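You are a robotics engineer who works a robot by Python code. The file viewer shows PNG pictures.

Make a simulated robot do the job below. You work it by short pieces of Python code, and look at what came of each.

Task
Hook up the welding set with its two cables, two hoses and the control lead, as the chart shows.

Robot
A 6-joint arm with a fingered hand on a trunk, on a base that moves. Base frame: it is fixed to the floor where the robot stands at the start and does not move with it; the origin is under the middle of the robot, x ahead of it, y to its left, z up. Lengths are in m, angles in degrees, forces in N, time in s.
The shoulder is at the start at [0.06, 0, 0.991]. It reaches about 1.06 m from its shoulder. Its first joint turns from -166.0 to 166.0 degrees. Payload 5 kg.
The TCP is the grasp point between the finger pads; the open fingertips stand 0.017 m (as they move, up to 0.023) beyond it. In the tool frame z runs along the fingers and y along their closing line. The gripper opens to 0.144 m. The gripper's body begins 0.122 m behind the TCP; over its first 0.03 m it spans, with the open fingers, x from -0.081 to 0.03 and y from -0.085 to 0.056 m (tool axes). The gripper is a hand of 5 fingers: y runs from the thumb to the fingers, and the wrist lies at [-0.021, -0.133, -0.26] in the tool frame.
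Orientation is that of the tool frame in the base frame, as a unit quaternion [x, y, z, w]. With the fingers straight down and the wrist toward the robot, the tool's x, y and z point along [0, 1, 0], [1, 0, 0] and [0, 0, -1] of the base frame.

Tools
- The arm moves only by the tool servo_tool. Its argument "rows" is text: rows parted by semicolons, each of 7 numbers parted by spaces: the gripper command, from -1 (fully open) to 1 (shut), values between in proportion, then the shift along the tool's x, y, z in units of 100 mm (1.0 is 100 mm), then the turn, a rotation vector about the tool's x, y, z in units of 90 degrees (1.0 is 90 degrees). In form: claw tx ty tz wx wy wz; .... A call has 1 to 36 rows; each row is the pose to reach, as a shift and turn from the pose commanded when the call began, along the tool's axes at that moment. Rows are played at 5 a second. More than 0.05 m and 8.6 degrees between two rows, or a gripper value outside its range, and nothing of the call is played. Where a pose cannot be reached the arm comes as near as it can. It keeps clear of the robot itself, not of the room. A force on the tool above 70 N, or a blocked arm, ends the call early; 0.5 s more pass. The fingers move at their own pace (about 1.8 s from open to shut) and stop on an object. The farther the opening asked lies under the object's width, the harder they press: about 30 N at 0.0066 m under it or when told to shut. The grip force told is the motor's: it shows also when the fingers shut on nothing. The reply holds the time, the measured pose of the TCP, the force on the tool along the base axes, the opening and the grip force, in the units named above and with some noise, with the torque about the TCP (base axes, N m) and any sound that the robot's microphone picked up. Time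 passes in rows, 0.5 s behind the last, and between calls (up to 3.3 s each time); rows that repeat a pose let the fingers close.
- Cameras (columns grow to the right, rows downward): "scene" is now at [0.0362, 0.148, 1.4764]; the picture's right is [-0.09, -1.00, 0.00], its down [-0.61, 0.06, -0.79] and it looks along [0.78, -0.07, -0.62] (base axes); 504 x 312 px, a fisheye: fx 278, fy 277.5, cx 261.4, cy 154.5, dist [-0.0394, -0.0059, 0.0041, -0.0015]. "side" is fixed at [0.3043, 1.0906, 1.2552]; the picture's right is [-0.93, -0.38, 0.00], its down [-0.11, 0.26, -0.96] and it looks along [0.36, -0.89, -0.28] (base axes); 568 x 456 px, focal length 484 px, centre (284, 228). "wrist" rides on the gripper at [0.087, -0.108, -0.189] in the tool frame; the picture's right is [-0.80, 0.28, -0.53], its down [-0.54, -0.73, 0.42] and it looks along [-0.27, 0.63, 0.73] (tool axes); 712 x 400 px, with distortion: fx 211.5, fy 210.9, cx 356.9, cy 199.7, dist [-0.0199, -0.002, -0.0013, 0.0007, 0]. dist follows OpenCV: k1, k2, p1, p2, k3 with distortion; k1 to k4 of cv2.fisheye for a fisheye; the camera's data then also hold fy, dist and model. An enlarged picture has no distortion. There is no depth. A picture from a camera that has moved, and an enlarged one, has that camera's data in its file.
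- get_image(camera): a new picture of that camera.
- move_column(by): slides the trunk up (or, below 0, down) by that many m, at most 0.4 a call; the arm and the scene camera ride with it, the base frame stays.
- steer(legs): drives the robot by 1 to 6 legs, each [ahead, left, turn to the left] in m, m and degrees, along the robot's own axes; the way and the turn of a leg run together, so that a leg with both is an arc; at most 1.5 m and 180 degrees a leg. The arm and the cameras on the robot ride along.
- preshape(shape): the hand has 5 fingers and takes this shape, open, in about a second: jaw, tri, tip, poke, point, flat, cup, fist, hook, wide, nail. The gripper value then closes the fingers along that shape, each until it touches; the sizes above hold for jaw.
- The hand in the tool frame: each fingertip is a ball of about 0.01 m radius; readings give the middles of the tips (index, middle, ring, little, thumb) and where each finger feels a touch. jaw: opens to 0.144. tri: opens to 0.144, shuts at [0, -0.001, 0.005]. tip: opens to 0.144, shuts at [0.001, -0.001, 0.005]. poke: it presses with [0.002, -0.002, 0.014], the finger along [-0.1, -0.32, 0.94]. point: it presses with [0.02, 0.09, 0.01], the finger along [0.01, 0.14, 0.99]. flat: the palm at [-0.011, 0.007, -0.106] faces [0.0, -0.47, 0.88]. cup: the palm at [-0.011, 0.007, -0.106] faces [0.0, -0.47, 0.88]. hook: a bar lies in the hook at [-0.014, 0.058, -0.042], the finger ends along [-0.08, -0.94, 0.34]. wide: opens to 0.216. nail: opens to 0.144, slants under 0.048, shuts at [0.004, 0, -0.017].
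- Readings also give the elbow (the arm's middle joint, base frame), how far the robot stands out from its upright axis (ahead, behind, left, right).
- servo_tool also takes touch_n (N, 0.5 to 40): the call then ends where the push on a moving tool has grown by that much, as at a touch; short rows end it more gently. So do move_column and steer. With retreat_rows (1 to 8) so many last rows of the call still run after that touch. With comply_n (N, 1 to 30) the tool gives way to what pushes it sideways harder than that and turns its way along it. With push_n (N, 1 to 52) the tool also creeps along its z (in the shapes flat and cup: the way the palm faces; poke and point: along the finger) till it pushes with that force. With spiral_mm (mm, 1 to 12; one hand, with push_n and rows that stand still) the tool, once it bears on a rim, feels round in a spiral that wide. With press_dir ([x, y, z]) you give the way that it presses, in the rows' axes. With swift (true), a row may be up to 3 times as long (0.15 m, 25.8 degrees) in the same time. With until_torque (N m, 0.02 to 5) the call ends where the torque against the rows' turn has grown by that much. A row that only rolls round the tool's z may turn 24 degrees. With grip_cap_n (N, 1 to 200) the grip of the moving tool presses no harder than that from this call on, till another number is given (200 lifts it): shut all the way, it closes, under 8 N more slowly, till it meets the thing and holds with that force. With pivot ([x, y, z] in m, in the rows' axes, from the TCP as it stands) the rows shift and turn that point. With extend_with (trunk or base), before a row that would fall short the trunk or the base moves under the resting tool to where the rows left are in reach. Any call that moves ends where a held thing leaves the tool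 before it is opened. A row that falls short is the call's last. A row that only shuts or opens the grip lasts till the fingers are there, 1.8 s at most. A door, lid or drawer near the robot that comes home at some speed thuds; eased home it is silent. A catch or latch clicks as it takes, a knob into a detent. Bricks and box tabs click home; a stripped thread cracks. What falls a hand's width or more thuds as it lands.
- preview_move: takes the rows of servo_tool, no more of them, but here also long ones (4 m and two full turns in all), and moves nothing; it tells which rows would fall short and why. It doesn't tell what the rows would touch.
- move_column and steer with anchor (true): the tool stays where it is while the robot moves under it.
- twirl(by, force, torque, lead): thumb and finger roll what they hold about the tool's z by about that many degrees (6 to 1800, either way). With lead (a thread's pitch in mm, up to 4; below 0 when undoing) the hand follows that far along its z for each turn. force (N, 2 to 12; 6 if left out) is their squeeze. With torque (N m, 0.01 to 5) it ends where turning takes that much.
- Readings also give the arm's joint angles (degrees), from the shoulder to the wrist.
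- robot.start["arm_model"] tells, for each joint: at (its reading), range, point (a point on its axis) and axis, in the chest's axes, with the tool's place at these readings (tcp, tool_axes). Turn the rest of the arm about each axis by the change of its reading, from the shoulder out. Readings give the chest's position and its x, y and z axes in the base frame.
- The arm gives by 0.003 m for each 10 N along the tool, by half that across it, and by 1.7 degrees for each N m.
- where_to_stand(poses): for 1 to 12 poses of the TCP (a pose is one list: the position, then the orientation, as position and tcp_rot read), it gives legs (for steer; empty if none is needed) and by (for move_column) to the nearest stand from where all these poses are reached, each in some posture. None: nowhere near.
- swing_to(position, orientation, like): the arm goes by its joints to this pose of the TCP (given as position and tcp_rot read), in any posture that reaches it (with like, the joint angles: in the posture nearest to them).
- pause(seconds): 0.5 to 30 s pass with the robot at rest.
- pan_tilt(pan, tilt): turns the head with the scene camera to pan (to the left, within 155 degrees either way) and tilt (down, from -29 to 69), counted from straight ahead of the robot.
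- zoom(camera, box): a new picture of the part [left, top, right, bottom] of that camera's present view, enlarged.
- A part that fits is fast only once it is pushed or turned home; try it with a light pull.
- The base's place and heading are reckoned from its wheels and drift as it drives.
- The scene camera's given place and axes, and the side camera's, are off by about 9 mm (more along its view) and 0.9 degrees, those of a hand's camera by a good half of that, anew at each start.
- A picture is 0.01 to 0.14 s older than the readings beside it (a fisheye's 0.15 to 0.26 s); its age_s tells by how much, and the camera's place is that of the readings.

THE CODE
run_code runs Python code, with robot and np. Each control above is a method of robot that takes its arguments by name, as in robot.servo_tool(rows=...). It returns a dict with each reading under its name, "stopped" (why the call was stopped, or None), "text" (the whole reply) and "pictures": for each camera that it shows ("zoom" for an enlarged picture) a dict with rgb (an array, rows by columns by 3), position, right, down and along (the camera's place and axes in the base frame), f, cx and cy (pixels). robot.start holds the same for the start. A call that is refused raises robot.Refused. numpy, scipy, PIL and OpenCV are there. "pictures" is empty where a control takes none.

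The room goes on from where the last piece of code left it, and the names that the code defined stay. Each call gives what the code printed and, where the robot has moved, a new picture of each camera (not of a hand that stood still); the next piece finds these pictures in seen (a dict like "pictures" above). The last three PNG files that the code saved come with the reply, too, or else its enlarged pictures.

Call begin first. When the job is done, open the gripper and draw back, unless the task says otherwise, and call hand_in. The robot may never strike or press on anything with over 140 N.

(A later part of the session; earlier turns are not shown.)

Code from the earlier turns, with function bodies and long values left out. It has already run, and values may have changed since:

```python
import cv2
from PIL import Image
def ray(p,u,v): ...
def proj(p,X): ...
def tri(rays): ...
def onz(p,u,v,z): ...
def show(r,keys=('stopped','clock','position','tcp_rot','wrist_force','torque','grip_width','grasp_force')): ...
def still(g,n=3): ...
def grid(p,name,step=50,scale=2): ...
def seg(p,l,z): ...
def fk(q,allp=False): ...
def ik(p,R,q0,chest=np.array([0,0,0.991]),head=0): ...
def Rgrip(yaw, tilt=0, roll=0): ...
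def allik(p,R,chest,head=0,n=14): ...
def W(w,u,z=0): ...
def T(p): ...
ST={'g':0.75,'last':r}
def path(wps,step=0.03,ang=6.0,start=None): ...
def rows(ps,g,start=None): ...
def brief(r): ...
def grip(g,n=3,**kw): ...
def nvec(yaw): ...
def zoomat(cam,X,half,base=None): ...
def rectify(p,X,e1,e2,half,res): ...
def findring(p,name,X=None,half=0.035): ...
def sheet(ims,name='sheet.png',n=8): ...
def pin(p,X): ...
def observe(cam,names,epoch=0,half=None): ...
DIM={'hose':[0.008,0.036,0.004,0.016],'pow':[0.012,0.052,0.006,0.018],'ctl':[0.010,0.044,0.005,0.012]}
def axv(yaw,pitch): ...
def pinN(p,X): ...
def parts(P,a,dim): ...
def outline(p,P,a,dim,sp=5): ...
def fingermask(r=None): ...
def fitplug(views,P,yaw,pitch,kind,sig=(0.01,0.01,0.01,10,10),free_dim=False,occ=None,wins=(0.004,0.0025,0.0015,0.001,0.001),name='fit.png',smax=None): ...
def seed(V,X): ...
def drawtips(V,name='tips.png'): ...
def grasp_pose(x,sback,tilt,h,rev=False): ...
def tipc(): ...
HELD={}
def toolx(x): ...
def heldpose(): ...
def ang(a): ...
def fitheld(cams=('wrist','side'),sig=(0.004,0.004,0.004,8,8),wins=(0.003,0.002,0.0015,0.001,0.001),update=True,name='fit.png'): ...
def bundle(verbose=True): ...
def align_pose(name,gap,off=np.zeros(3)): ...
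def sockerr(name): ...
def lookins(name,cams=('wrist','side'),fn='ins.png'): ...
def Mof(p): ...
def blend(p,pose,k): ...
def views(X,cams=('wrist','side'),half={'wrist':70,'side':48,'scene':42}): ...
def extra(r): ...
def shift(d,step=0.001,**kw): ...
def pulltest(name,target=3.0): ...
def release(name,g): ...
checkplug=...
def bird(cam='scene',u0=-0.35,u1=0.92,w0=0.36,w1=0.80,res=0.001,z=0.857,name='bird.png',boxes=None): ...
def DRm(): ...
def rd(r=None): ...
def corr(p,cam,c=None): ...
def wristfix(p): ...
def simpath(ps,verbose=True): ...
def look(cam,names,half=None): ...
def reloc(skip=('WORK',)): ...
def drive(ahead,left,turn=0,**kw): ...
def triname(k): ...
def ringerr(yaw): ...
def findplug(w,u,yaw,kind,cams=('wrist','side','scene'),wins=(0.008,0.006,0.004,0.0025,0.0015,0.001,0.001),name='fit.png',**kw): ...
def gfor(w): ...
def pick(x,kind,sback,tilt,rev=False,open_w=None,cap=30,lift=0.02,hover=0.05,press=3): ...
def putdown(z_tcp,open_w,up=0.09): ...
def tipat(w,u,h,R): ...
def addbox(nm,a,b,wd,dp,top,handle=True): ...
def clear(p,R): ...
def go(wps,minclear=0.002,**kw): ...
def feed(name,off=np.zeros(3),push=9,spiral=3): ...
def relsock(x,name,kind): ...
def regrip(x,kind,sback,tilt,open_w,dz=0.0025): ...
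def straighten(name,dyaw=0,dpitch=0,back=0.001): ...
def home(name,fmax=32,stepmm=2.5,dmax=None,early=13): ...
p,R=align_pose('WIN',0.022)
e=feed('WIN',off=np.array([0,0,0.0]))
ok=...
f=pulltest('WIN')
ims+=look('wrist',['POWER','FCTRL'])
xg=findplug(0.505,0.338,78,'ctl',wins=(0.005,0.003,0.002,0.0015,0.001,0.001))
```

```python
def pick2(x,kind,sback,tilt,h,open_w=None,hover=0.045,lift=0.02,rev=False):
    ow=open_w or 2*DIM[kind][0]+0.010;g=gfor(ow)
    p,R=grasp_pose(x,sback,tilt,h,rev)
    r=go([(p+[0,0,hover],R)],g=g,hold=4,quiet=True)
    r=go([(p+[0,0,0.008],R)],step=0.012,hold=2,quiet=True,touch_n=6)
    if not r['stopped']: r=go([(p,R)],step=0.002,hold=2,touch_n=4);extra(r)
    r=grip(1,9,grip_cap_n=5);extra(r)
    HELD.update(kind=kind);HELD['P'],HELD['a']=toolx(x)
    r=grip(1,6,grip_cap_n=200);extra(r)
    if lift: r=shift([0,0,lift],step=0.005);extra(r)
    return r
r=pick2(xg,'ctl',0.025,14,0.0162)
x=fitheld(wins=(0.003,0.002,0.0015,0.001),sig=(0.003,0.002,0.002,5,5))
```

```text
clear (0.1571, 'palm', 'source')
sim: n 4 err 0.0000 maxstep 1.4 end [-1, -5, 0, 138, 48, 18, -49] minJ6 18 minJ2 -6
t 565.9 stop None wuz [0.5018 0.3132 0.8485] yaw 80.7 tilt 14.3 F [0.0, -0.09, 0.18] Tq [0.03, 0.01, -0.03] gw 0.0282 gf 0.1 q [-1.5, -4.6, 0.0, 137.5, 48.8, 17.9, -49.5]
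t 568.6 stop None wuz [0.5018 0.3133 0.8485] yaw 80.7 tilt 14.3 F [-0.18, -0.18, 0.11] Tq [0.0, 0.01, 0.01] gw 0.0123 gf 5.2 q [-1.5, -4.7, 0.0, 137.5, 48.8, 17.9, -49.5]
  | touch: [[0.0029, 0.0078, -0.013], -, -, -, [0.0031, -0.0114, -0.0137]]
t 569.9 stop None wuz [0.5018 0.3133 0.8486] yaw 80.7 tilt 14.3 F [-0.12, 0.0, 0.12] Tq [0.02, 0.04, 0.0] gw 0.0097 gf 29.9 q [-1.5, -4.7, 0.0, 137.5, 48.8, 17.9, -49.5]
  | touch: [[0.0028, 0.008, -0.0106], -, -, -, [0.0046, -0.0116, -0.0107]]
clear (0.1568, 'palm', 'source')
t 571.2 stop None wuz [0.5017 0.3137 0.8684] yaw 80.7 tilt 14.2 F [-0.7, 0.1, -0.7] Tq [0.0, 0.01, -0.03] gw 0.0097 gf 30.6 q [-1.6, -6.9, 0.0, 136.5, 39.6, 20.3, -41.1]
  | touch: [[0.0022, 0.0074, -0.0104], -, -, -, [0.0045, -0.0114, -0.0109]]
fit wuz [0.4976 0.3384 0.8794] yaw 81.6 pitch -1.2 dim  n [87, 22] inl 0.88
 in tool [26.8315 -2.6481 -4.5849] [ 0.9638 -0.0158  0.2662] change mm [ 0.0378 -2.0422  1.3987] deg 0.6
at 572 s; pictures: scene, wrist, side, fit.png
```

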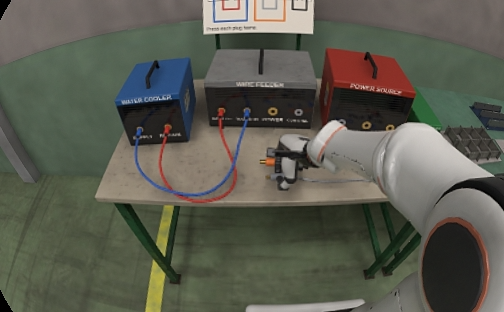

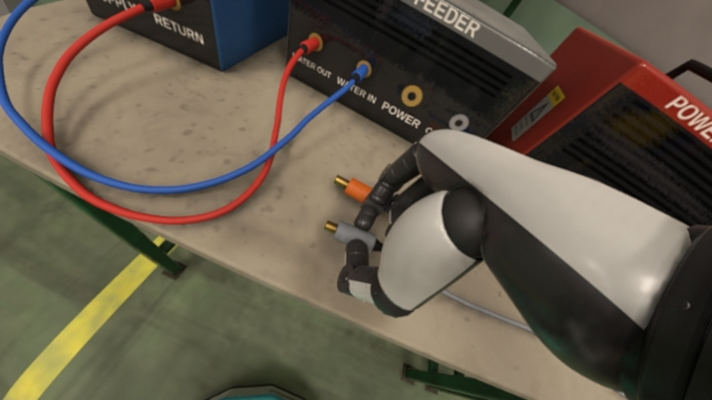

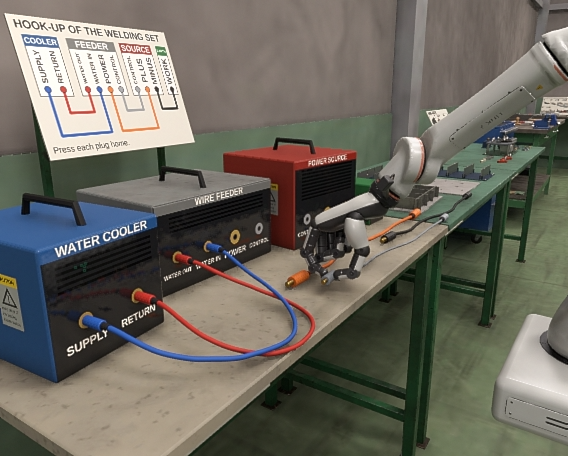

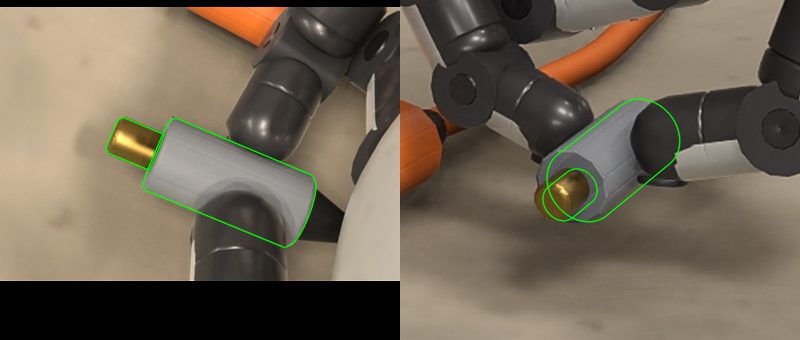

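```python
p,R=rd()
r=go([(W(0.51,0.315,0.925),R),(W(0.58,0.31,0.935),Rgrip(55,14)),(W(0.635,0.275,0.925),Rgrip(10,14)),(W(0.655,0.243,0.914),Rgrip(-15,15))],step=0.008,ang=3);extra(r)
ims=look('wrist',['POWER','FCTRL']);reloc()
x=fitheld(sig=(0.0015,0.0015,0.0015,3,3))
```

```text
clear (0.0526, 'ixPIP', 'source')
sim: n 41 err 0.0000 maxstep 9.3 end [-17, 23, 0, 92, -67, 84, 107] minJ6 20 minJ2 -11
t 581.0 stop None wuz [0.6541 0.2446 0.9144] yaw -15.1 tilt 15.3 F [-0.2, -0.2, -2.0] Tq [-0.02, -0.03, -0.03] gw 0.008 gf 29.9 q [-17.5, 23.1, 0.0, 92.4, -66.9, 84.5, 107.5]
  | touch: [[0.0071, 0.0081, -0.0101], -, -, -, [0.0052, -0.0114, -0.01]]
drift deg -0.28 [0.0066 0.0069 0.    ] res [('s', 'POWER', 1.5), ('s', 'FCTRL', 1.8), ('s', 'SCTRL', 1.7), ('s', 'PLUS', 2.4), ('s', 'MINUS', 1.7), ('w', 'POWER', 0.2), ('w', 'FCTRL', 0.2), ('w', 'SCTRL', 0.2), ('w', 'POWER', 0.6), ('w', 'FCTRL', 0.5), ('w', 'POWER', 0.5), ('w', 'FCTRL', 0.6)]
fit wuz [0.6802 0.2472 0.9263] yaw -9.3 pitch 6.0 dim  n [86, 19] inl 0.89
 in tool [27.8397 -3.6782 -4.7295] [ 0.9819 -0.1025  0.1591] change mm [ 1.0082 -1.0301 -0.1447] deg 8.0
at 581 s; pictures: scene, wrist, side, fit.png
```

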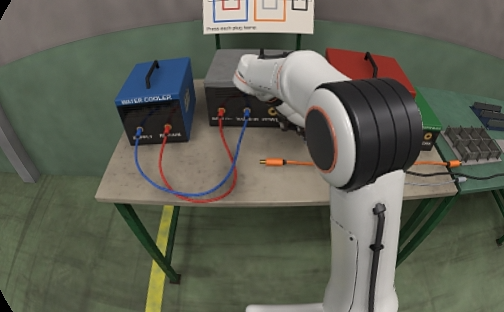

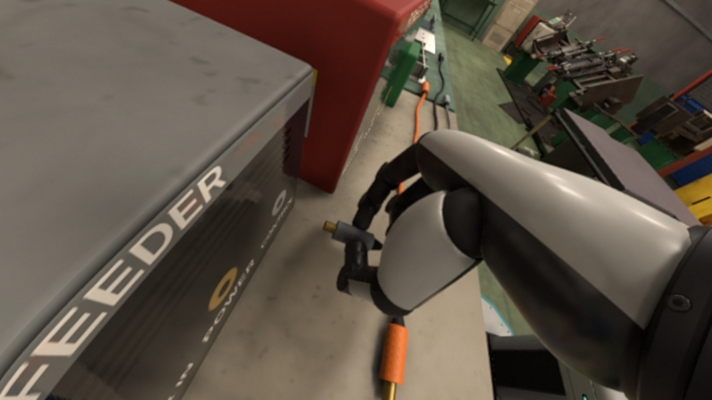

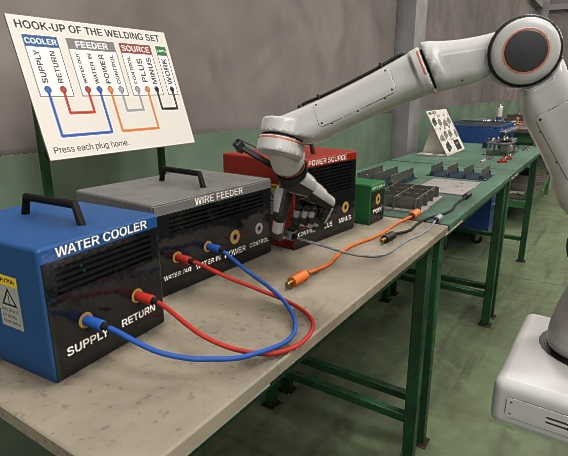

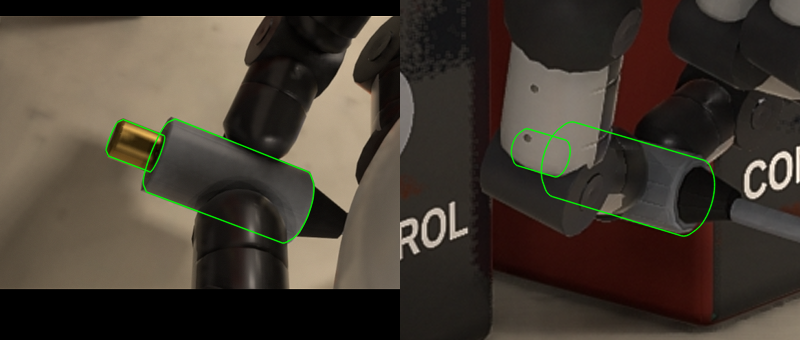

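```python
def closeup(V,hyp,kind,fn='close.png',half=0.036,gam=0.55):
    tl=[]
    for v in V:
        P,a=hyp[0];C=P-a*DIM[kind][1]*0.4;c=pinN(v,C);sc=v['f']/((C-v['position'])@v['along']);k=330/(half*sc)
        A=np.array([[k,0,330-k*c[0]],[0,k,230-k*c[1]]]);im=cv2.warpAffine(np.ascontiguousarray(v['rgb']),A,(660,460),flags=cv2.INTER_CUBIC)
        im=np.clip(255*(im/np.percentile(im,99))**gam,0,255).astype(np.uint8)
        for (P,a),col in zip(hyp,((0,255,0),(255,0,255))):
            for pl in outline(v,P,a,DIM[kind])[1][:2]:
                q=pl@A[:,:2].T+A[:,2];q=np.vstack([q,q[:1]])
                d=np.r_[0,np.cumsum(np.linalg.norm(np.diff(q,axis=0),axis=1))];t=np.arange(0,d[-1],9)
                for X,Y in zip(np.interp(t,d,q[:,0]),np.interp(t,d,q[:,1])): cv2.circle(im,(int(X),int(Y)),1,col,-1)
        tl.append(im)
    Image.fromarray(np.hstack(tl)).save(fn)
P,a=heldpose();p,R=rd()
V=views(P-a*0.015,('wrist','side'),{'wrist':60,'side':48})
closeup(V,[(P,a),(p+R@np.array([0.0268,-0.0026,-0.0046]),R@np.array([0.9638,-0.0158,0.2662]))],'ctl')
```

```text
at 581 s; pictures: close.png
```

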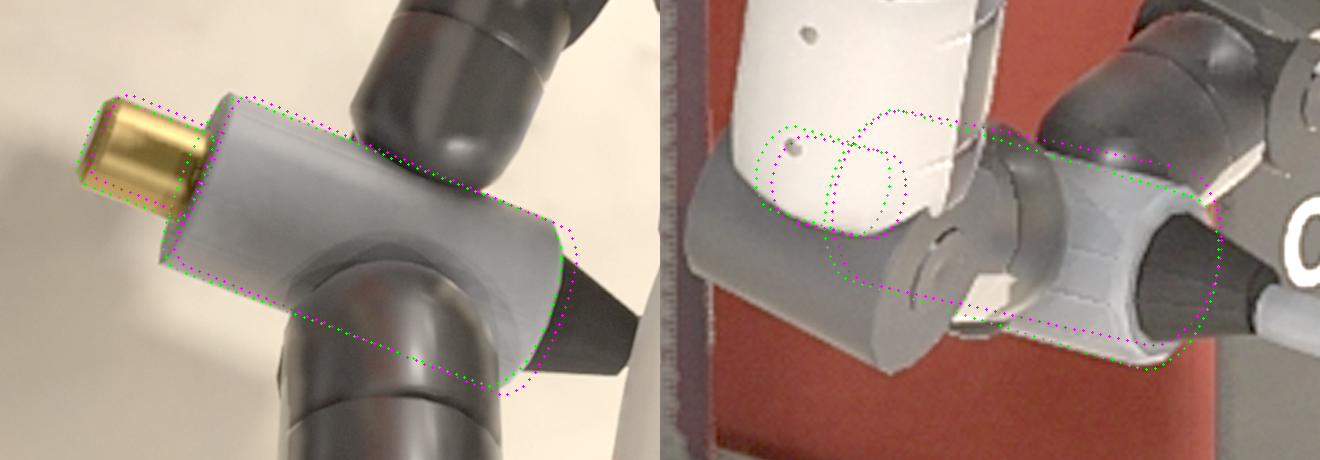

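```python
p,R=align_pose('FCTRL',0.035);r=go([(p,R)],step=0.008,ang=2,hold=2)
x=fitheld(sig=(0.0012,0.0012,0.0012,3,3),name='fit2.png')
p,R=align_pose('FCTRL',0.022);r=go([(p,R)],step=0.008,ang=2,hold=2,quiet=True)
x=fitheld(sig=(0.001,0.001,0.001,2,2),name=None)
e=feed('FCTRL')
ok=False
if e[0]>3.5: ok=home('FCTRL')
print(ok)
V=lookins('FCTRL')
```

```text
clear (0.0418, 'ixPIP', 'source')
sim: n 4 err 0.0000 maxstep 3.2 end [-16, 30, 0, 80, -67, 97, 97] minJ6 84 minJ2 23
t 582.3 stop None wuz [0.6686 0.241  0.914 ] yaw -20.2 tilt 9.4 F [0.03, -0.18, 0.15] Tq [-0.01, -0.01, 0.05] gw 0.008 gf 29.6 q [-16.0, 30.3, 0.0, 80.2, -66.9, 96.6, 97.6]
fit wuz [0.6956 0.2411 0.9234] yaw -14.7 pitch -0.5 dim  n [88, 15] inl 0.89
 in tool [27.9371 -3.8004 -4.9199] [ 0.9806 -0.096   0.1712] change mm [ 0.0974 -0.1222 -0.1903] deg 0.8
fit wuz [0.7079 0.2417 0.9257] yaw -15.6 pitch 2.2 dim  n [89, 19] inl 0.87
 in tool [28.6355 -3.1819 -5.5774] [ 0.9891 -0.072   0.1287] change mm [ 0.6984  0.6185 -0.6575] deg 2.8
before [-4.6491  0.4308 -1.0526] clear (0.0204, 'thumbbase', 'feeder')
t 587.9 stop stopped in row 10: the force on the tool changed by as much as was asked; the commanded pose now lies on the row's line, as far along as the tool got wuz [0.705  0.2416 0.917 ] yaw -18.3 tilt 7.9 F [-1.2, 0.3, 0.2] Tq [-0.03, -0.04, 0.03] gw 0.0082 gf 29.6 q [-14.9, 36.6, 0.0, 69.9, -68.1, 99.9, 90.3]
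fed [2.7594 0.9246 2.0511] [-1.2, 0.3, 0.2]
t 600.3 stop stopped in row 4: it sank and bears again, or is held from two sides; the commanded pose is now the measured one wuz [0.7113 0.2423 0.9158] yaw -17.8 tilt 10.6 F [-4.38, 1.93, -1.04] Tq [-0.04, -0.07, 0.16] gw 0.0074 gf 30.5 q [-15.2, 35.5, 0.0, 72.2, -67.5, 95.9, 94.4]
  | touch: [[0.0003, 0.0073, -0.0092], -, -, -, [0.0029, -0.0106, -0.0094]]
  | the tool went since the first touch: [0.0058, 0.0003, -0.0003]
spiral [8.5353 2.1806 2.7372]
  f -8.0 lat [-0.  -0.2  1.6] pos [8.7 2.8 3.6] tq [-0.02, -0.1, 0.07] gf 29.9 
  f -13.5 lat [-0.2 -0.9  1.1] pos [9.7 2.5 3.7] tq [-0.04, -0.18, -0.01] gf 30.0 
  f -16.2 lat [-0.6 -2.5  0.9] pos [11.1  2.9  4.3] tq [-0.04, -0.19, -0.07] gf 29.8 
  f -14.0 lat [-0.7 -2.9  1.5] pos [15.2  1.5  3.4] tq [-0.03, -0.24, -0.03] gf 30.1 
  f -17.3 lat [-0.8 -3.3  0.6] pos [16.8  1.3  3. ] tq [-0.02, -0.26, -0.03] gf 29.9 snap
True
tip vs socket (in,left,up) mm [16.8106  1.2907  3.0436]
at 609 s; pictures: scene, wrist, side, fit2.png, ins.png
```

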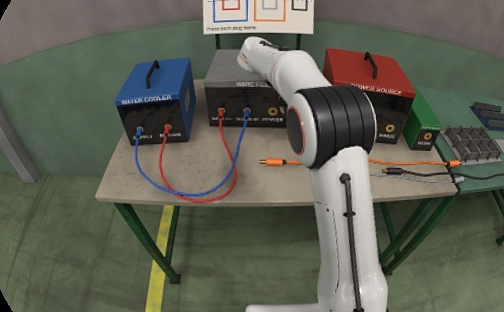

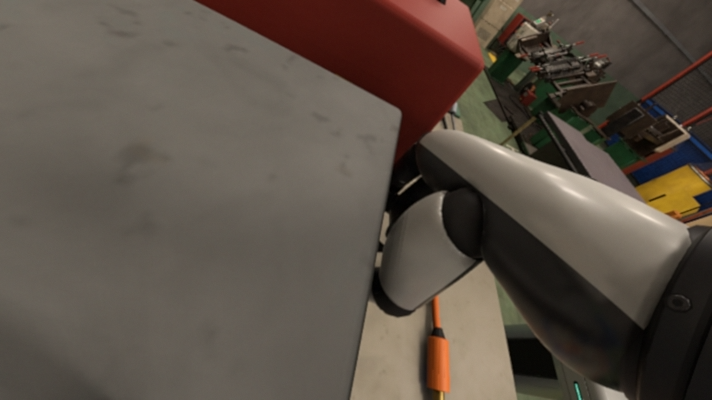

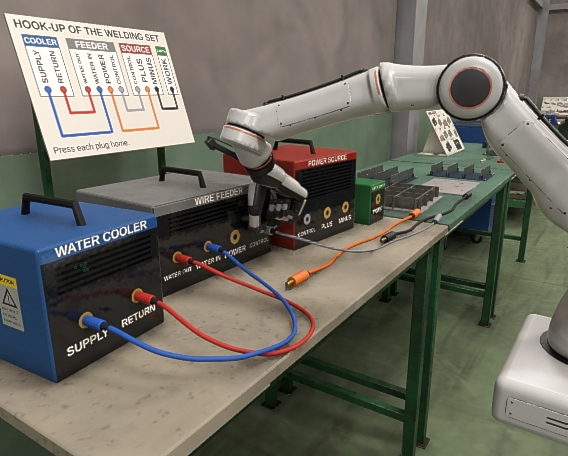

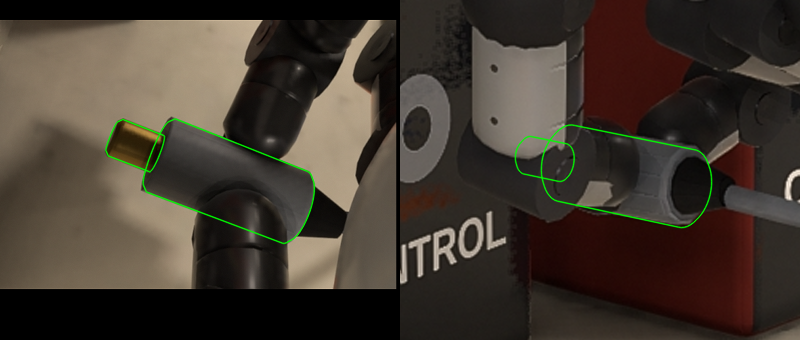

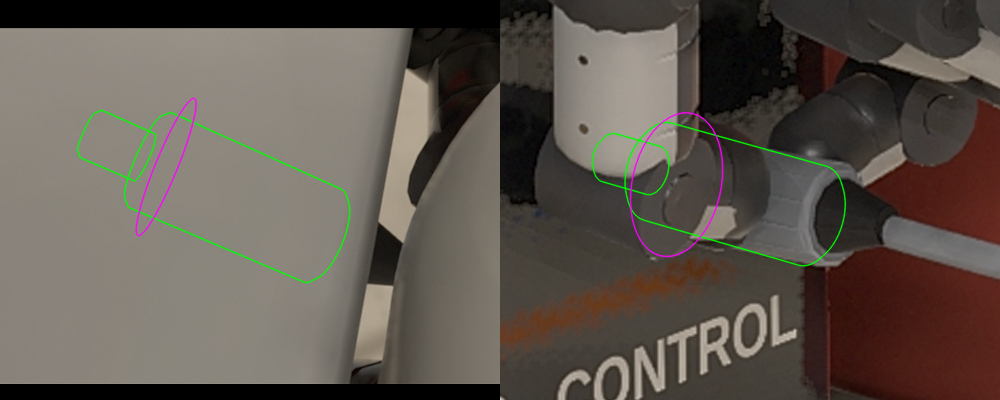

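```python
f=pulltest('FCTRL')
if f>2:
    r=release('FCTRL',gfor(0.031))
    r=go([(W(0.60,0.20,1.03),Rgrip(5,15))])
    V=checkplug('FCTRL','ctl')
    b=bird('side',u0=-0.55,u1=0.55,z=0.856)
```

```text
axial -8.6 depth 16.3 
  axial 1.9 depth 16.3 
  axial 3.5 depth 16.3 
t 615.5 stop None wuz [0.719  0.2411 0.9156] yaw -17.7 tilt 10.6 F [-0.07, -0.26, 0.09] Tq [-0.04, 0.02, 0.04] gw 0.0318 gf 0.1 q [-14.9, 36.6, 0.0, 70.4, -67.7, 96.3, 93.6]
clear (0.0142, 'thumbbase', 'feeder')
sim: n 8 err 0.0000 maxstep 0.9 end [-15, 30, 0, 73, -70, 102, 89] minJ6 96 minJ2 30
t 617.8 stop None wuz [0.6866 0.2449 0.9761] yaw -17.7 tilt 10.6 F [0.2, 0.0, 0.8] Tq [-0.01, 0.01, 0.01] gw 0.0318 gf 0.0 q [-15.8, 29.3, 0.0, 73.3, -69.5, 101.7, 89.3]
clear (0.0331, 'ixPIP', 'source')
sim: n 4 err 0.0000 maxstep 9.6 end [-11, 0, 0, 105, -61, 73, 84] minJ6 73 minJ2 0
t 619.3 stop None wuz [0.6005 0.1979 1.0298] yaw 5.0 tilt 15.0 F [-0.3, -1.0, 0.5] Tq [0.0, -0.04, -0.01] gw 0.0317 gf 0.1 q [-10.9, 0.5, 0.0, 104.4, -60.6, 73.3, 83.2]
fit wuz [0.7422 0.2408 0.9249] yaw -15.1 pitch 0.8 dim  n [76, 53] inl 0.81
FCTRL body face vs panel mm 0.2
at 619 s; pictures: scene, wrist, side, fit.png, bird.png
```

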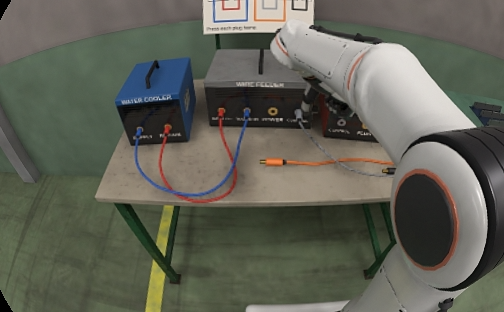

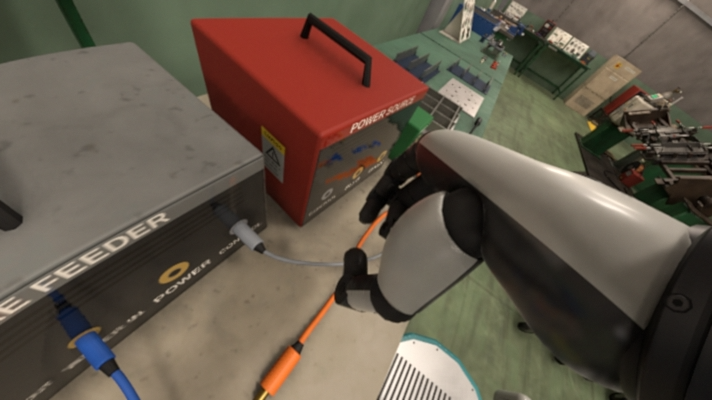

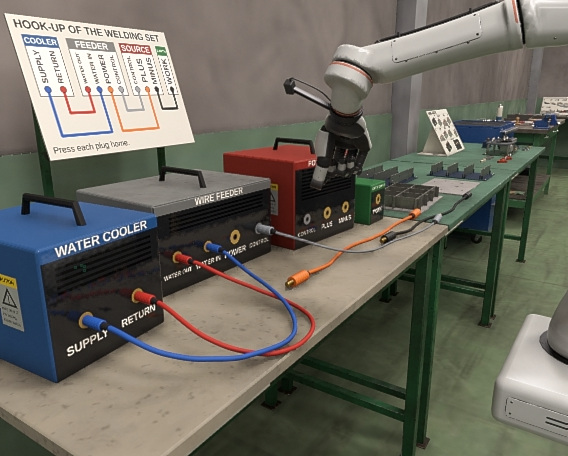

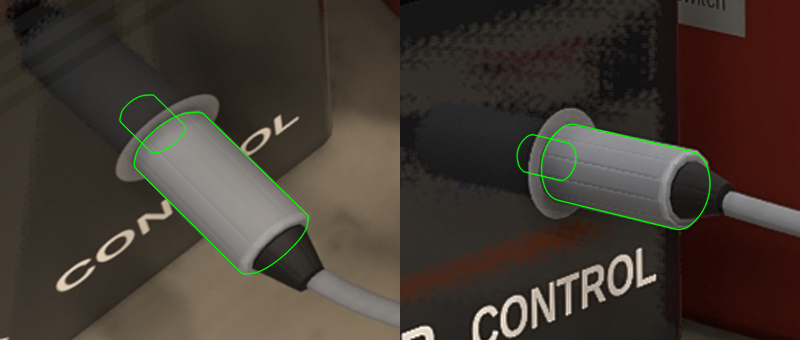

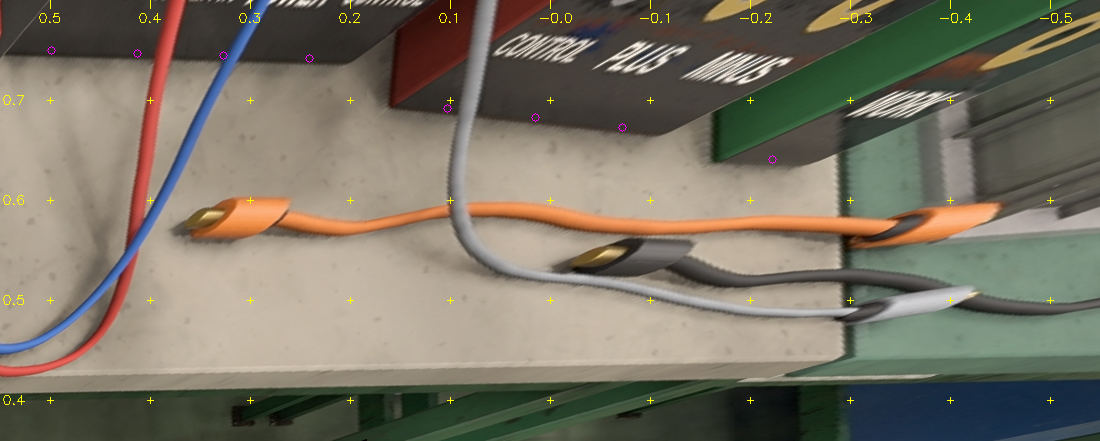

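```python
r=go([(W(0.54,0.0,1.03),Rgrip(-40,14)),(W(0.48,-0.27,0.95),Rgrip(-95,14))],g=gfor(0.029))
V=views(W(0.49,-0.335,0.86),('wrist','side'),{'wrist':70,'side':48})
Image.fromarray(np.hstack([cv2.resize(v['rgb'],(int(v['rgb'].shape[1]*400/v['rgb'].shape[0]),400)) for v in V])).save('v.png')
```

```text
clear (0.0821, 'ixPIP', 'source')
sim: n 18 err 0.0000 maxstep 7.8 end [34, 44, 0, 55, -79, 127, 97] minJ6 73 minJ2 0
t 624.1 stop None wuz [ 0.4795 -0.2692  0.9508] yaw -95.3 tilt 14.1 F [0.3, 0.4, 0.5] Tq [-0.01, 0.02, -0.01] gw 0.028 gf 0.1 q [34.1, 42.7, 0.0, 56.0, -78.3, 126.5, 97.8]
at 624 s; pictures: scene, wrist, side, v.png
```

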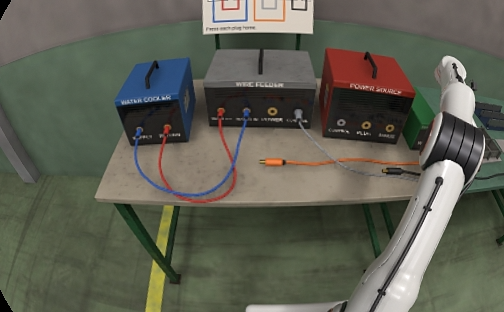

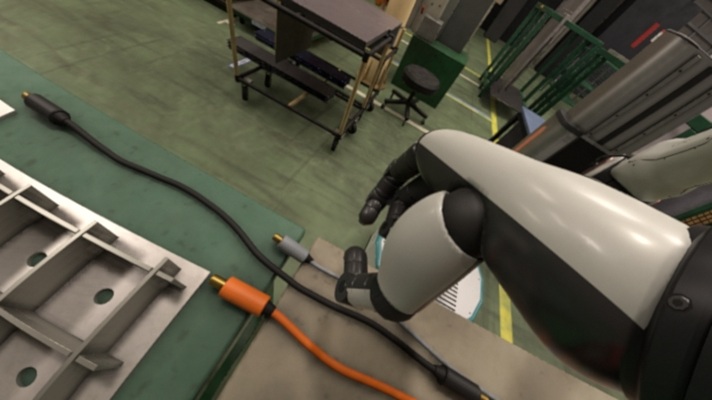

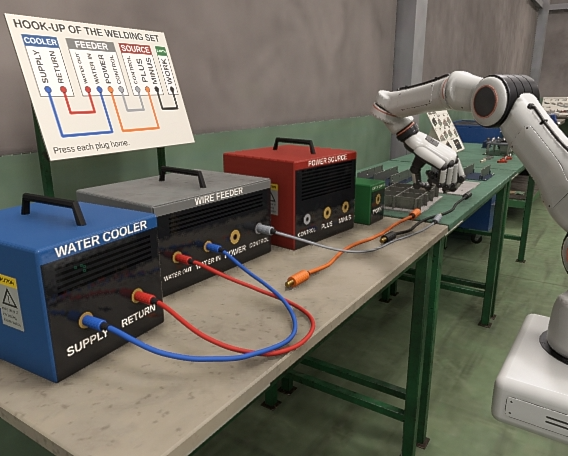

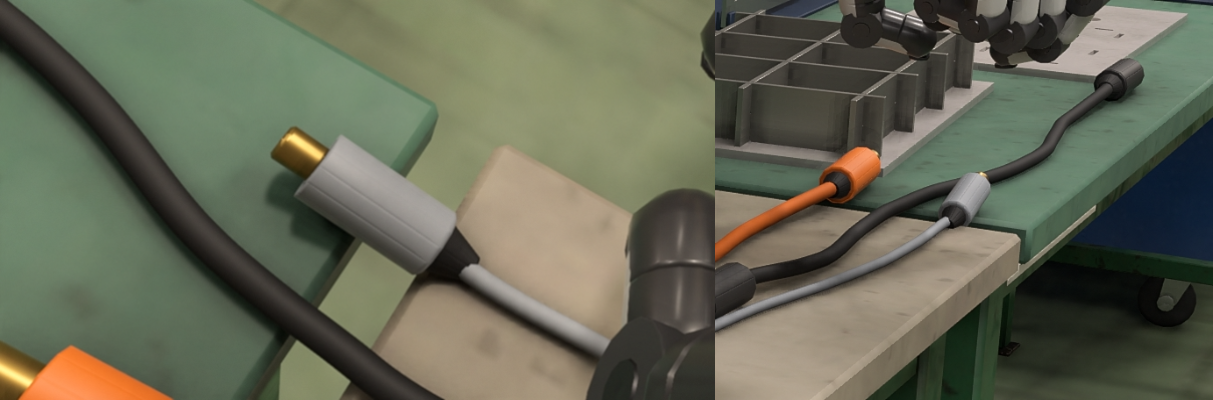

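```python
sc0=V[0]['rgb'].shape[0]/400;sc1=V[1]['rgb'].shape[0]/400;w0=int(V[0]['rgb'].shape[1]/sc0)
Xf,e1=tri([ray(V[0],316*sc0,166*sc0),ray(V[1],(978-w0)*sc1,184*sc1)]);Xr,e2=tri([ray(V[0],438*sc0,242*sc0),ray(V[1],(957-w0)*sc1,212*sc1)])
print(T(Xf),e1,T(Xr),e2,ang((Xf-Xr)/np.linalg.norm(Xf-Xr)),np.linalg.norm(Xf-Xr))
xg=fitplug(V,Xf,*ang((Xf-Xr)/np.linalg.norm(Xf-Xr)),'ctl',sig=(0.003,0.003,0.003,6,6),wins=(0.003,0.002,0.0015,0.001,0.001))
print('black',[np.round(T(onz(V[0],a*sc0,b*sc0,0.8555)),3) for a,b in((190,225),(250,285),(320,340))])
```

```text
[ 0.4889 -0.3506  0.8662] [0.002213158528249037, 0.0022131585282488915] [ 0.4878 -0.312   0.8576] [0.0014357148816714759, 0.00143571488167155] (np.float64(-100.79529191413978), np.float64(12.433217999072207)) 0.03957036710091108
fit wuz [ 0.4899 -0.3498  0.8646] yaw -100.8 pitch 15.3 dim  n [90, 34] inl 0.77
black [array([ 0.517, -0.369,  0.856]), array([ 0.523, -0.346,  0.856]), array([ 0.525, -0.323,  0.856])]
at 624 s; pictures: fit.png
```

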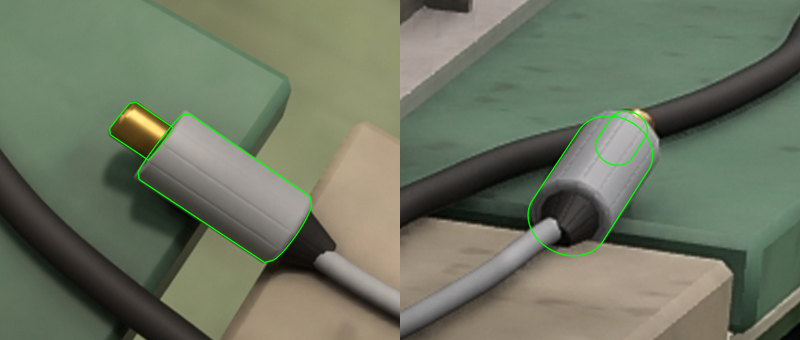

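```python
r=robot.preshape(shape='tri');rd(r)
xg[2]+=0.001;xg[4]=13.5
a=axv(xg[3],xg[4]);R=Rgrip(xg[3],9+xg[4])
p=xg[:3]-a*0.0262-R@np.array([0,0,0.0075])+W(-0.001,0)
print(T(p),clear(p,R))
r=go([(p+[0,0,0.035],R)],g=gfor(0.027),hold=6,step=0.015);print(r['fingertips'])
r=go([(p+[0,0,0.008],R)],step=0.006,hold=2,touch_n=4,quiet=True)
r=go([(p,R)],step=0.0015,hold=2,touch_n=3);extra(r)
drawtips(views(xg[:3]-a*0.02,('wrist','side'),{'wrist':70,'side':48}))
```

```text
[ 0.4881 -0.3215  0.8664] (0.0488, 'wrist', 'source')
clear (0.0634, 'wrist', 'source')
sim: n 5 err 0.0000 maxstep 2.8 end [35, 52, 0, 50, -80, 122, 110] minJ6 122 minJ2 43
t 627.4 stop None wuz [ 0.4873 -0.3228  0.9013] yaw -100.3 tilt 22.8 F [-0.12, -0.07, 0.0] Tq [-0.01, -0.01, 0.03] gw 0.0291 gf 0.0 q [35.2, 51.5, 0.0, 50.4, -79.7, 121.1, 110.3]
[[0.012, 0.0231, 0.0047], [-0.0136, 0.0237, 0.0054], [-0.035, -0.0094, -0.0784], [-0.0509, -0.0121, -0.0883], [0.0001, -0.0257, 0.004]]
clear (0.0488, 'wrist', 'source')
sim: n 6 err 0.0000 maxstep 0.2 end [35, 53, 0, 52, -77, 117, 115] minJ6 117 minJ2 53
t 630.5 stop stopped in row 5: the force on the tool changed by as much as was asked; the commanded pose now lies on the row's line, as far along as the tool got wuz [ 0.4884 -0.321   0.8726] yaw -101.1 tilt 22.1 F [1.1, 0.7, 1.3] Tq [0.01, 0.04, 0.01] gw 0.0277 gf 0.1 q [35.3, 53.0, 0.0, 51.6, -77.1, 118.2, 113.8]
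  | touch: [-, [-0.0181, 0.0183, 0.0172], -, -, -]
at 630 s; pictures: scene, wrist, side, tips.png
```

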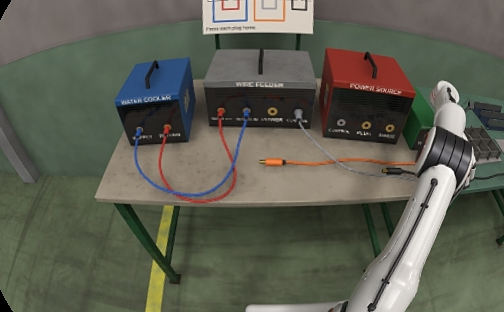

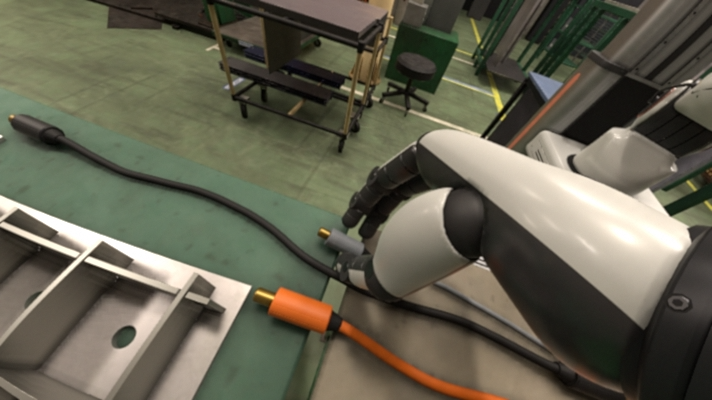

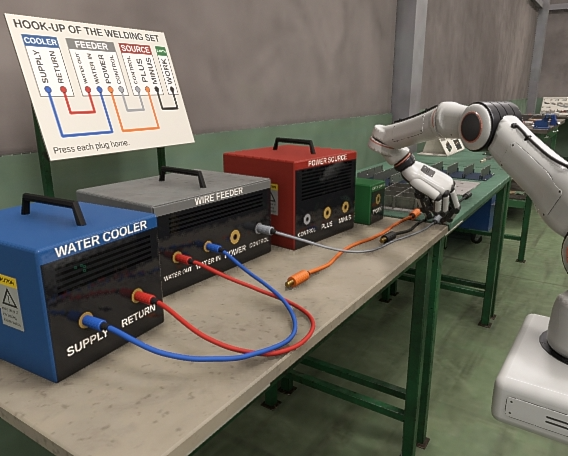

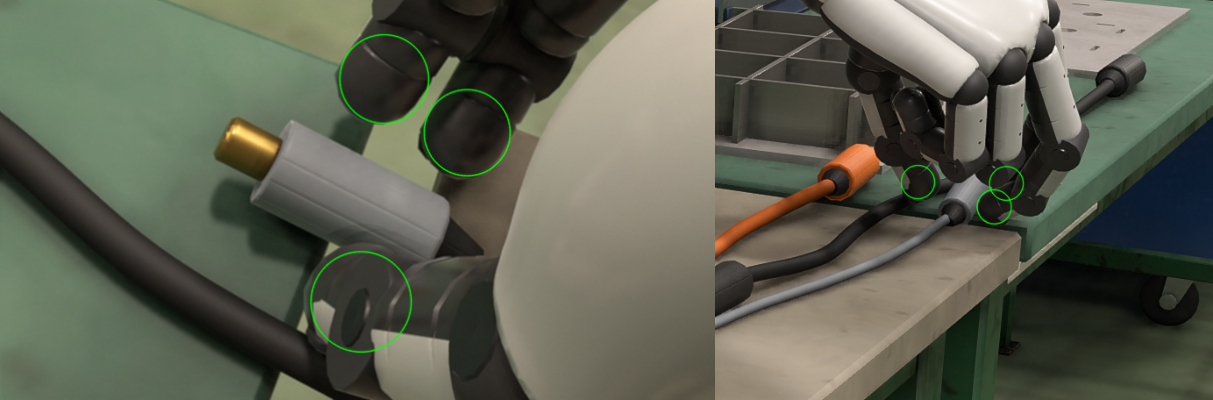

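```python
r=shift([0,0,0.003],quiet=True)
R=Rgrip(xg[3],15)
p=xg[:3]-a*0.025-R@np.array([0,0,0.0075])+W(-0.001,0)
r=go([(p+[0,0,0.008],R)],step=0.003,ang=2,hold=1,quiet=True)
r=go([(p,R)],step=0.0012,hold=2,touch_n=3);extra(r)
dn=[float(v) for v in rd()[1].T@[0,0,-1]]
r=robot.servo_tool(rows=still(ST['g'],4),push_n=2.5,press_dir=dn);brief(r);extra(r)
r=robot.servo_tool(rows=still(1,8),push_n=2.5,press_dir=dn,grip_cap_n=6);ST['g']=1;brief(r);extra(r)
HELD.update(kind='ctl');HELD['P'],HELD['a']=toolx(xg)
r=shift([0,0,0.006],step=0.002);extra(r)
x=fitheld(wins=(0.003,0.002,0.0015,0.001),sig=(0.003,0.002,0.002,5,5))
```

```text
clear (0.0634, 'wrist', 'earth')
sim: n 8 err 0.0000 maxstep 0.2 end [37, 58, 0, 41, -79, 127, 100] minJ6 127 minJ2 58
t 635.3 stop stopped in row 8: the force on the tool changed by as much as was asked; the commanded pose now lies on the row's line, as far along as the tool got wuz [ 0.4889 -0.3235  0.8713] yaw -100.7 tilt 15.2 F [0.4, -0.3, 2.5] Tq [-0.01, 0.04, -0.01] gw 0.0286 gf 0.0 q [37.2, 57.9, 0.0, 41.4, -79.0, 127.3, 100.0]
  | touch: [-, [-0.0187, 0.0193, 0.0176], -, -, -]
t 636.3 stop None wuz [ 0.4886 -0.323   0.8717] yaw -100.7 tilt 15.2 F [0.78, -0.01, 2.08] Tq [0.01, 0.01, 0.02] gw 0.0281 gf 0.0 q [37.2, 57.8, 0.0, 41.6, -78.9, 127.3, 100.1]
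  | touch: [-, [-0.0182, 0.0199, 0.0169], -, -, -]
t 639.1 stop None wuz [ 0.4885 -0.3229  0.8718] yaw -100.7 tilt 15.2 F [-0.11, -0.44, 2.5] Tq [-0.04, 0.06, 0.03] gw 0.0124 gf 4.9 q [37.2, 57.7, 0.0, 41.8, -78.8, 127.1, 100.2]
  | touch: [[0.0128, 0.0079, 0.0084], [-0.0148, 0.0087, 0.0131], -, -, [-0.0002, -0.01, 0.0079]]
clear (0.0688, 'wrist', 'earth')
t 640.2 stop None wuz [ 0.4877 -0.3234  0.8764] yaw -100.7 tilt 15.2 F [0.1, 0.4, -0.8] Tq [0.01, -0.03, 0.0] gw 0.0123 gf 4.6 q [37.2, 57.6, 0.0, 41.2, -79.4, 128.1, 99.2]
  | touch: [[0.0119, 0.0076, 0.0089], [-0.0125, 0.0077, 0.0097], -, -, [-0.0007, -0.0106, 0.0076]]
fit wuz [ 0.4907 -0.3506  0.8711] yaw -99.9 pitch 18.2 dim  n [71, 14] inl 0.89
 in tool [24.96   -2.1583 12.2907] [ 0.9985 -0.0139 -0.0528] change mm [ 0.5775 -1.5809 -0.7684] deg 4.8
at 640 s; pictures: scene, wrist, side, fit.png
```

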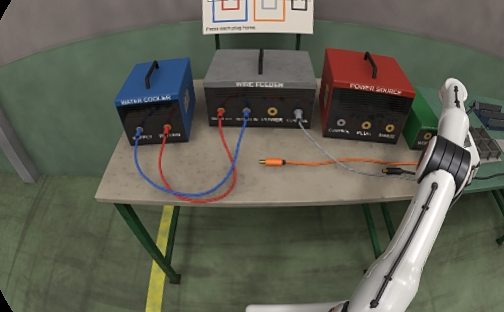

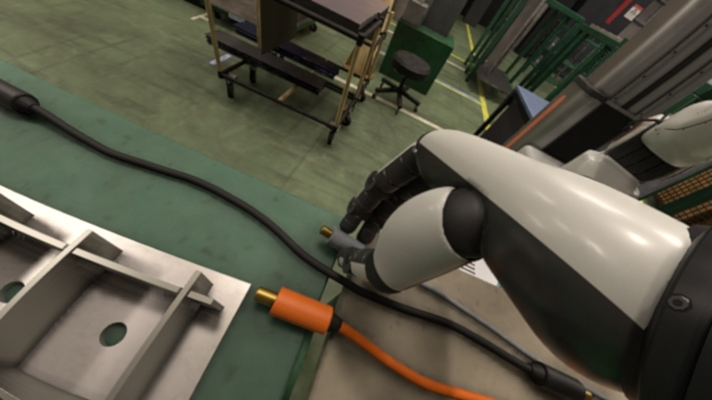

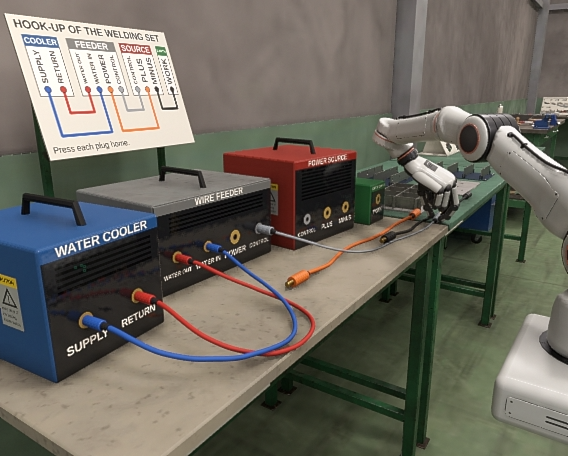

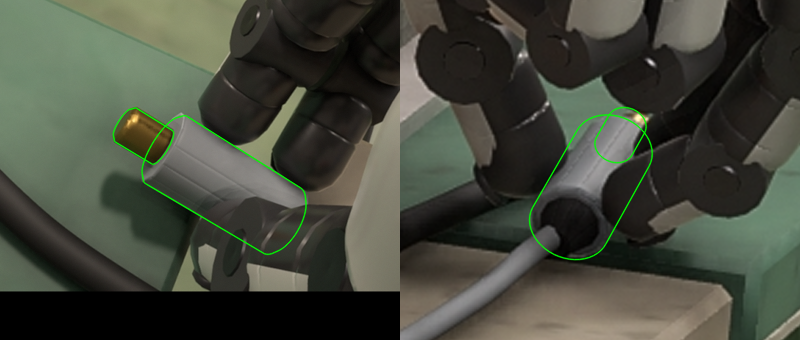

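```python
R=Rgrip(-101,0)
r=go([(W(0.484,-0.30,0.885),Rgrip(-101,8)),(W(0.476,-0.245,0.880),R)],step=0.005,ang=2)
r=shift([0,0,-0.012],step=0.0012,touch_n=2.5);extra(r)
r=grip(gfor(0.026),6);extra(r)
P,a=heldpose();xg=findplug(*T(P)[:2],ang(a)[0],'ctl',cams=('wrist','side'),wins=(0.004,0.003,0.002,0.0015,0.001),occ=fingermask())
print(toolx(xg))
```

```text
clear (0.0765, 'wrist', 'earth')
sim: n 18 err 0.0000 maxstep 2.3 end [37, 53, 0, 46, -78, 141, 85] minJ6 128 minJ2 53
t 644.2 stop None wuz [ 0.4766 -0.2449  0.8804] yaw -100.8 tilt -0.3 F [-1.1, 0.2, -0.3] Tq [-0.02, -0.01, 0.0] gw 0.0124 gf 4.6 q [37.0, 53.3, 0.0, 46.2, -78.2, 141.1, 84.2]
clear (0.0793, 'wrist', 'earth')
t 646.5 stop stopped in row 9: the force on the tool changed by as much as was asked; the commanded pose now lies on the row's line, as far along as the tool got wuz [ 0.4764 -0.2447  0.8725] yaw -100.8 tilt -0.2 F [-0.1, -0.7, 0.6] Tq [-0.04, 0.02, 0.02] gw 0.0131 gf 4.4 q [37.0, 53.5, 0.0, 46.9, -77.0, 139.6, 85.7]
  | touch: [[0.0131, 0.0066, 0.0071], [-0.0122, 0.0068, 0.0082], -, -, [0.0001, -0.0101, 0.0079]]
t 648.6 stop None wuz [ 0.4762 -0.2448  0.8724] yaw -100.8 tilt -0.3 F [-0.05, 0.04, 0.48] Tq [0.0, 0.0, 0.0] gw 0.0257 gf 0.0 q [37.1, 53.5, 0.0, 46.9, -76.9, 139.5, 85.8]
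fit wuz [ 0.4797 -0.2704  0.8612] yaw -102.2 pitch -0.4 dim  n [94, 19] inl 0.8
(array([ 0.0257, -0.0028,  0.0111]), array([0.9997, 0.0236, 0.0034]))
at 649 s; pictures: scene, wrist, side, fit.png
```

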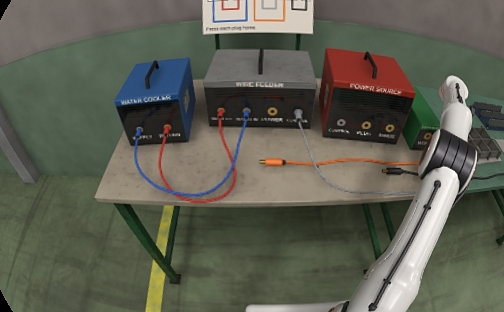

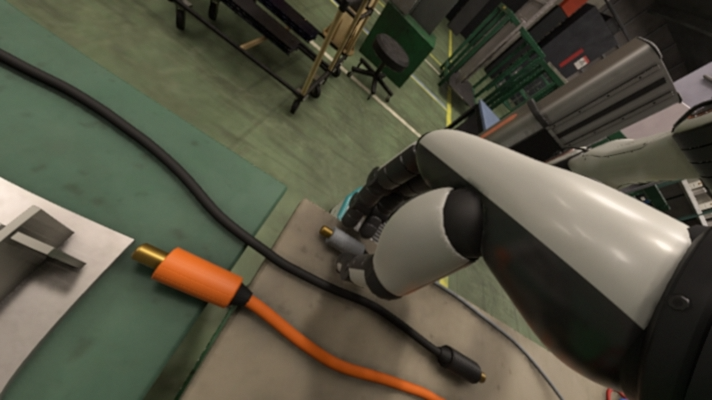

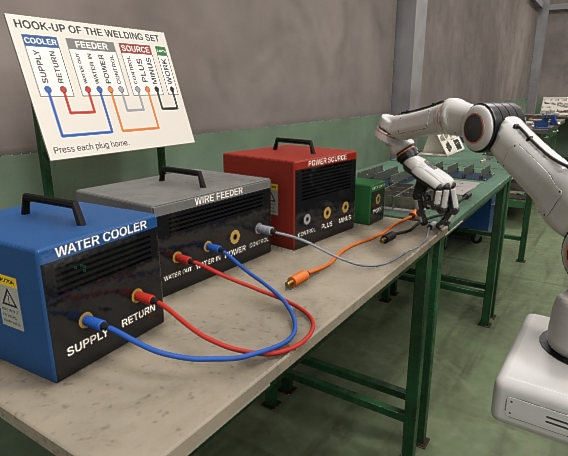

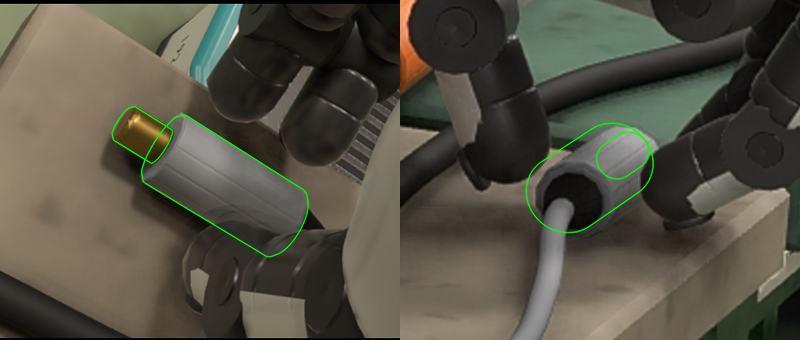

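```python
x2=xg.copy();x2[:3]+=W(-0.0012,0);x2[4]=0
p,R=grasp_pose(x2,0.0268,7,0.019);r=go([(p,R)],step=0.002,ang=2,hold=2,quiet=True)
dn=[float(v) for v in rd()[1].T@[0,0,-1]]
r=robot.servo_tool(rows=still(ST['g'],6),push_n=4,press_dir=dn);brief(r);extra(r)
r=robot.servo_tool(rows=still(1,8),push_n=4,press_dir=dn,grip_cap_n=6);ST['g']=1;brief(r);extra(r)
HELD['P'],HELD['a']=toolx(x2)
r=grip(1,6,grip_cap_n=200);extra(r)
r=shift([0,0,0.02],step=0.004,hold=3);extra(r)
x=fitheld(wins=(0.003,0.002,0.0015,0.001),sig=(0.002,0.002,0.002,4,4),cams=('wrist',))
```

```text
t 651.3 stop None wuz [ 0.4785 -0.243   0.8683] yaw -101.9 tilt 7.0 F [-0.27, -0.43, 1.23] Tq [0.07, 0.04, 0.01] gw 0.0265 gf 0.0 q [34.8, 49.5, 0.0, 55.2, -72.4, 128.8, 101.1]
  | touch: [-, [-0.0179, 0.0194, 0.0153], -, -, -]
t 653.8 stop None wuz [ 0.479  -0.2432  0.8686] yaw -101.9 tilt 7.0 F [-0.77, 0.64, 4.01] Tq [0.03, 0.03, 0.02] gw 0.0134 gf 5.7 q [34.8, 49.6, 0.0, 55.0, -72.5, 129.0, 100.9]
  | touch: [[0.0119, 0.009, 0.0085], [-0.0142, 0.011, 0.0088], -, -, [-0.0005, -0.0092, 0.0069]]
t 655.1 stop None wuz [ 0.4796 -0.2425  0.8693] yaw -102.0 tilt 7.1 F [0.0, -0.39, 3.36] Tq [0.0, 0.0, -0.02] gw 0.0119 gf 30.4 q [34.8, 49.5, 0.0, 55.1, -72.3, 128.8, 101.2]
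  | touch: [[0.0124, 0.0104, 0.0083], [-0.0127, 0.0092, 0.0059], -, -, [-0.001, -0.0099, 0.0069]]
clear (0.0619, 'wrist', 'source')
t 657.0 stop None wuz [ 0.4782 -0.2427  0.8875] yaw -102.0 tilt 7.0 F [-0.05, 0.82, -0.21] Tq [-0.05, -0.01, -0.03] gw 0.0118 gf 30.0 q [34.9, 48.9, 0.0, 53.6, -74.7, 132.1, 97.9]
  | touch: [[0.0122, 0.01, 0.0082], [-0.0127, 0.0101, 0.0064], -, -, [-0.0013, -0.01, 0.0074]]
fit wuz [ 0.4801 -0.2699  0.8804] yaw -101.2 pitch 1.7 dim  n [67] inl 0.84
 in tool [26.07   -1.7029 10.3501] [ 0.9956 -0.0147  0.0929] change mm [ 0.0117 -2.4523 -0.2667] deg 2.0
at 657 s; pictures: scene, wrist, side, fit.png
```

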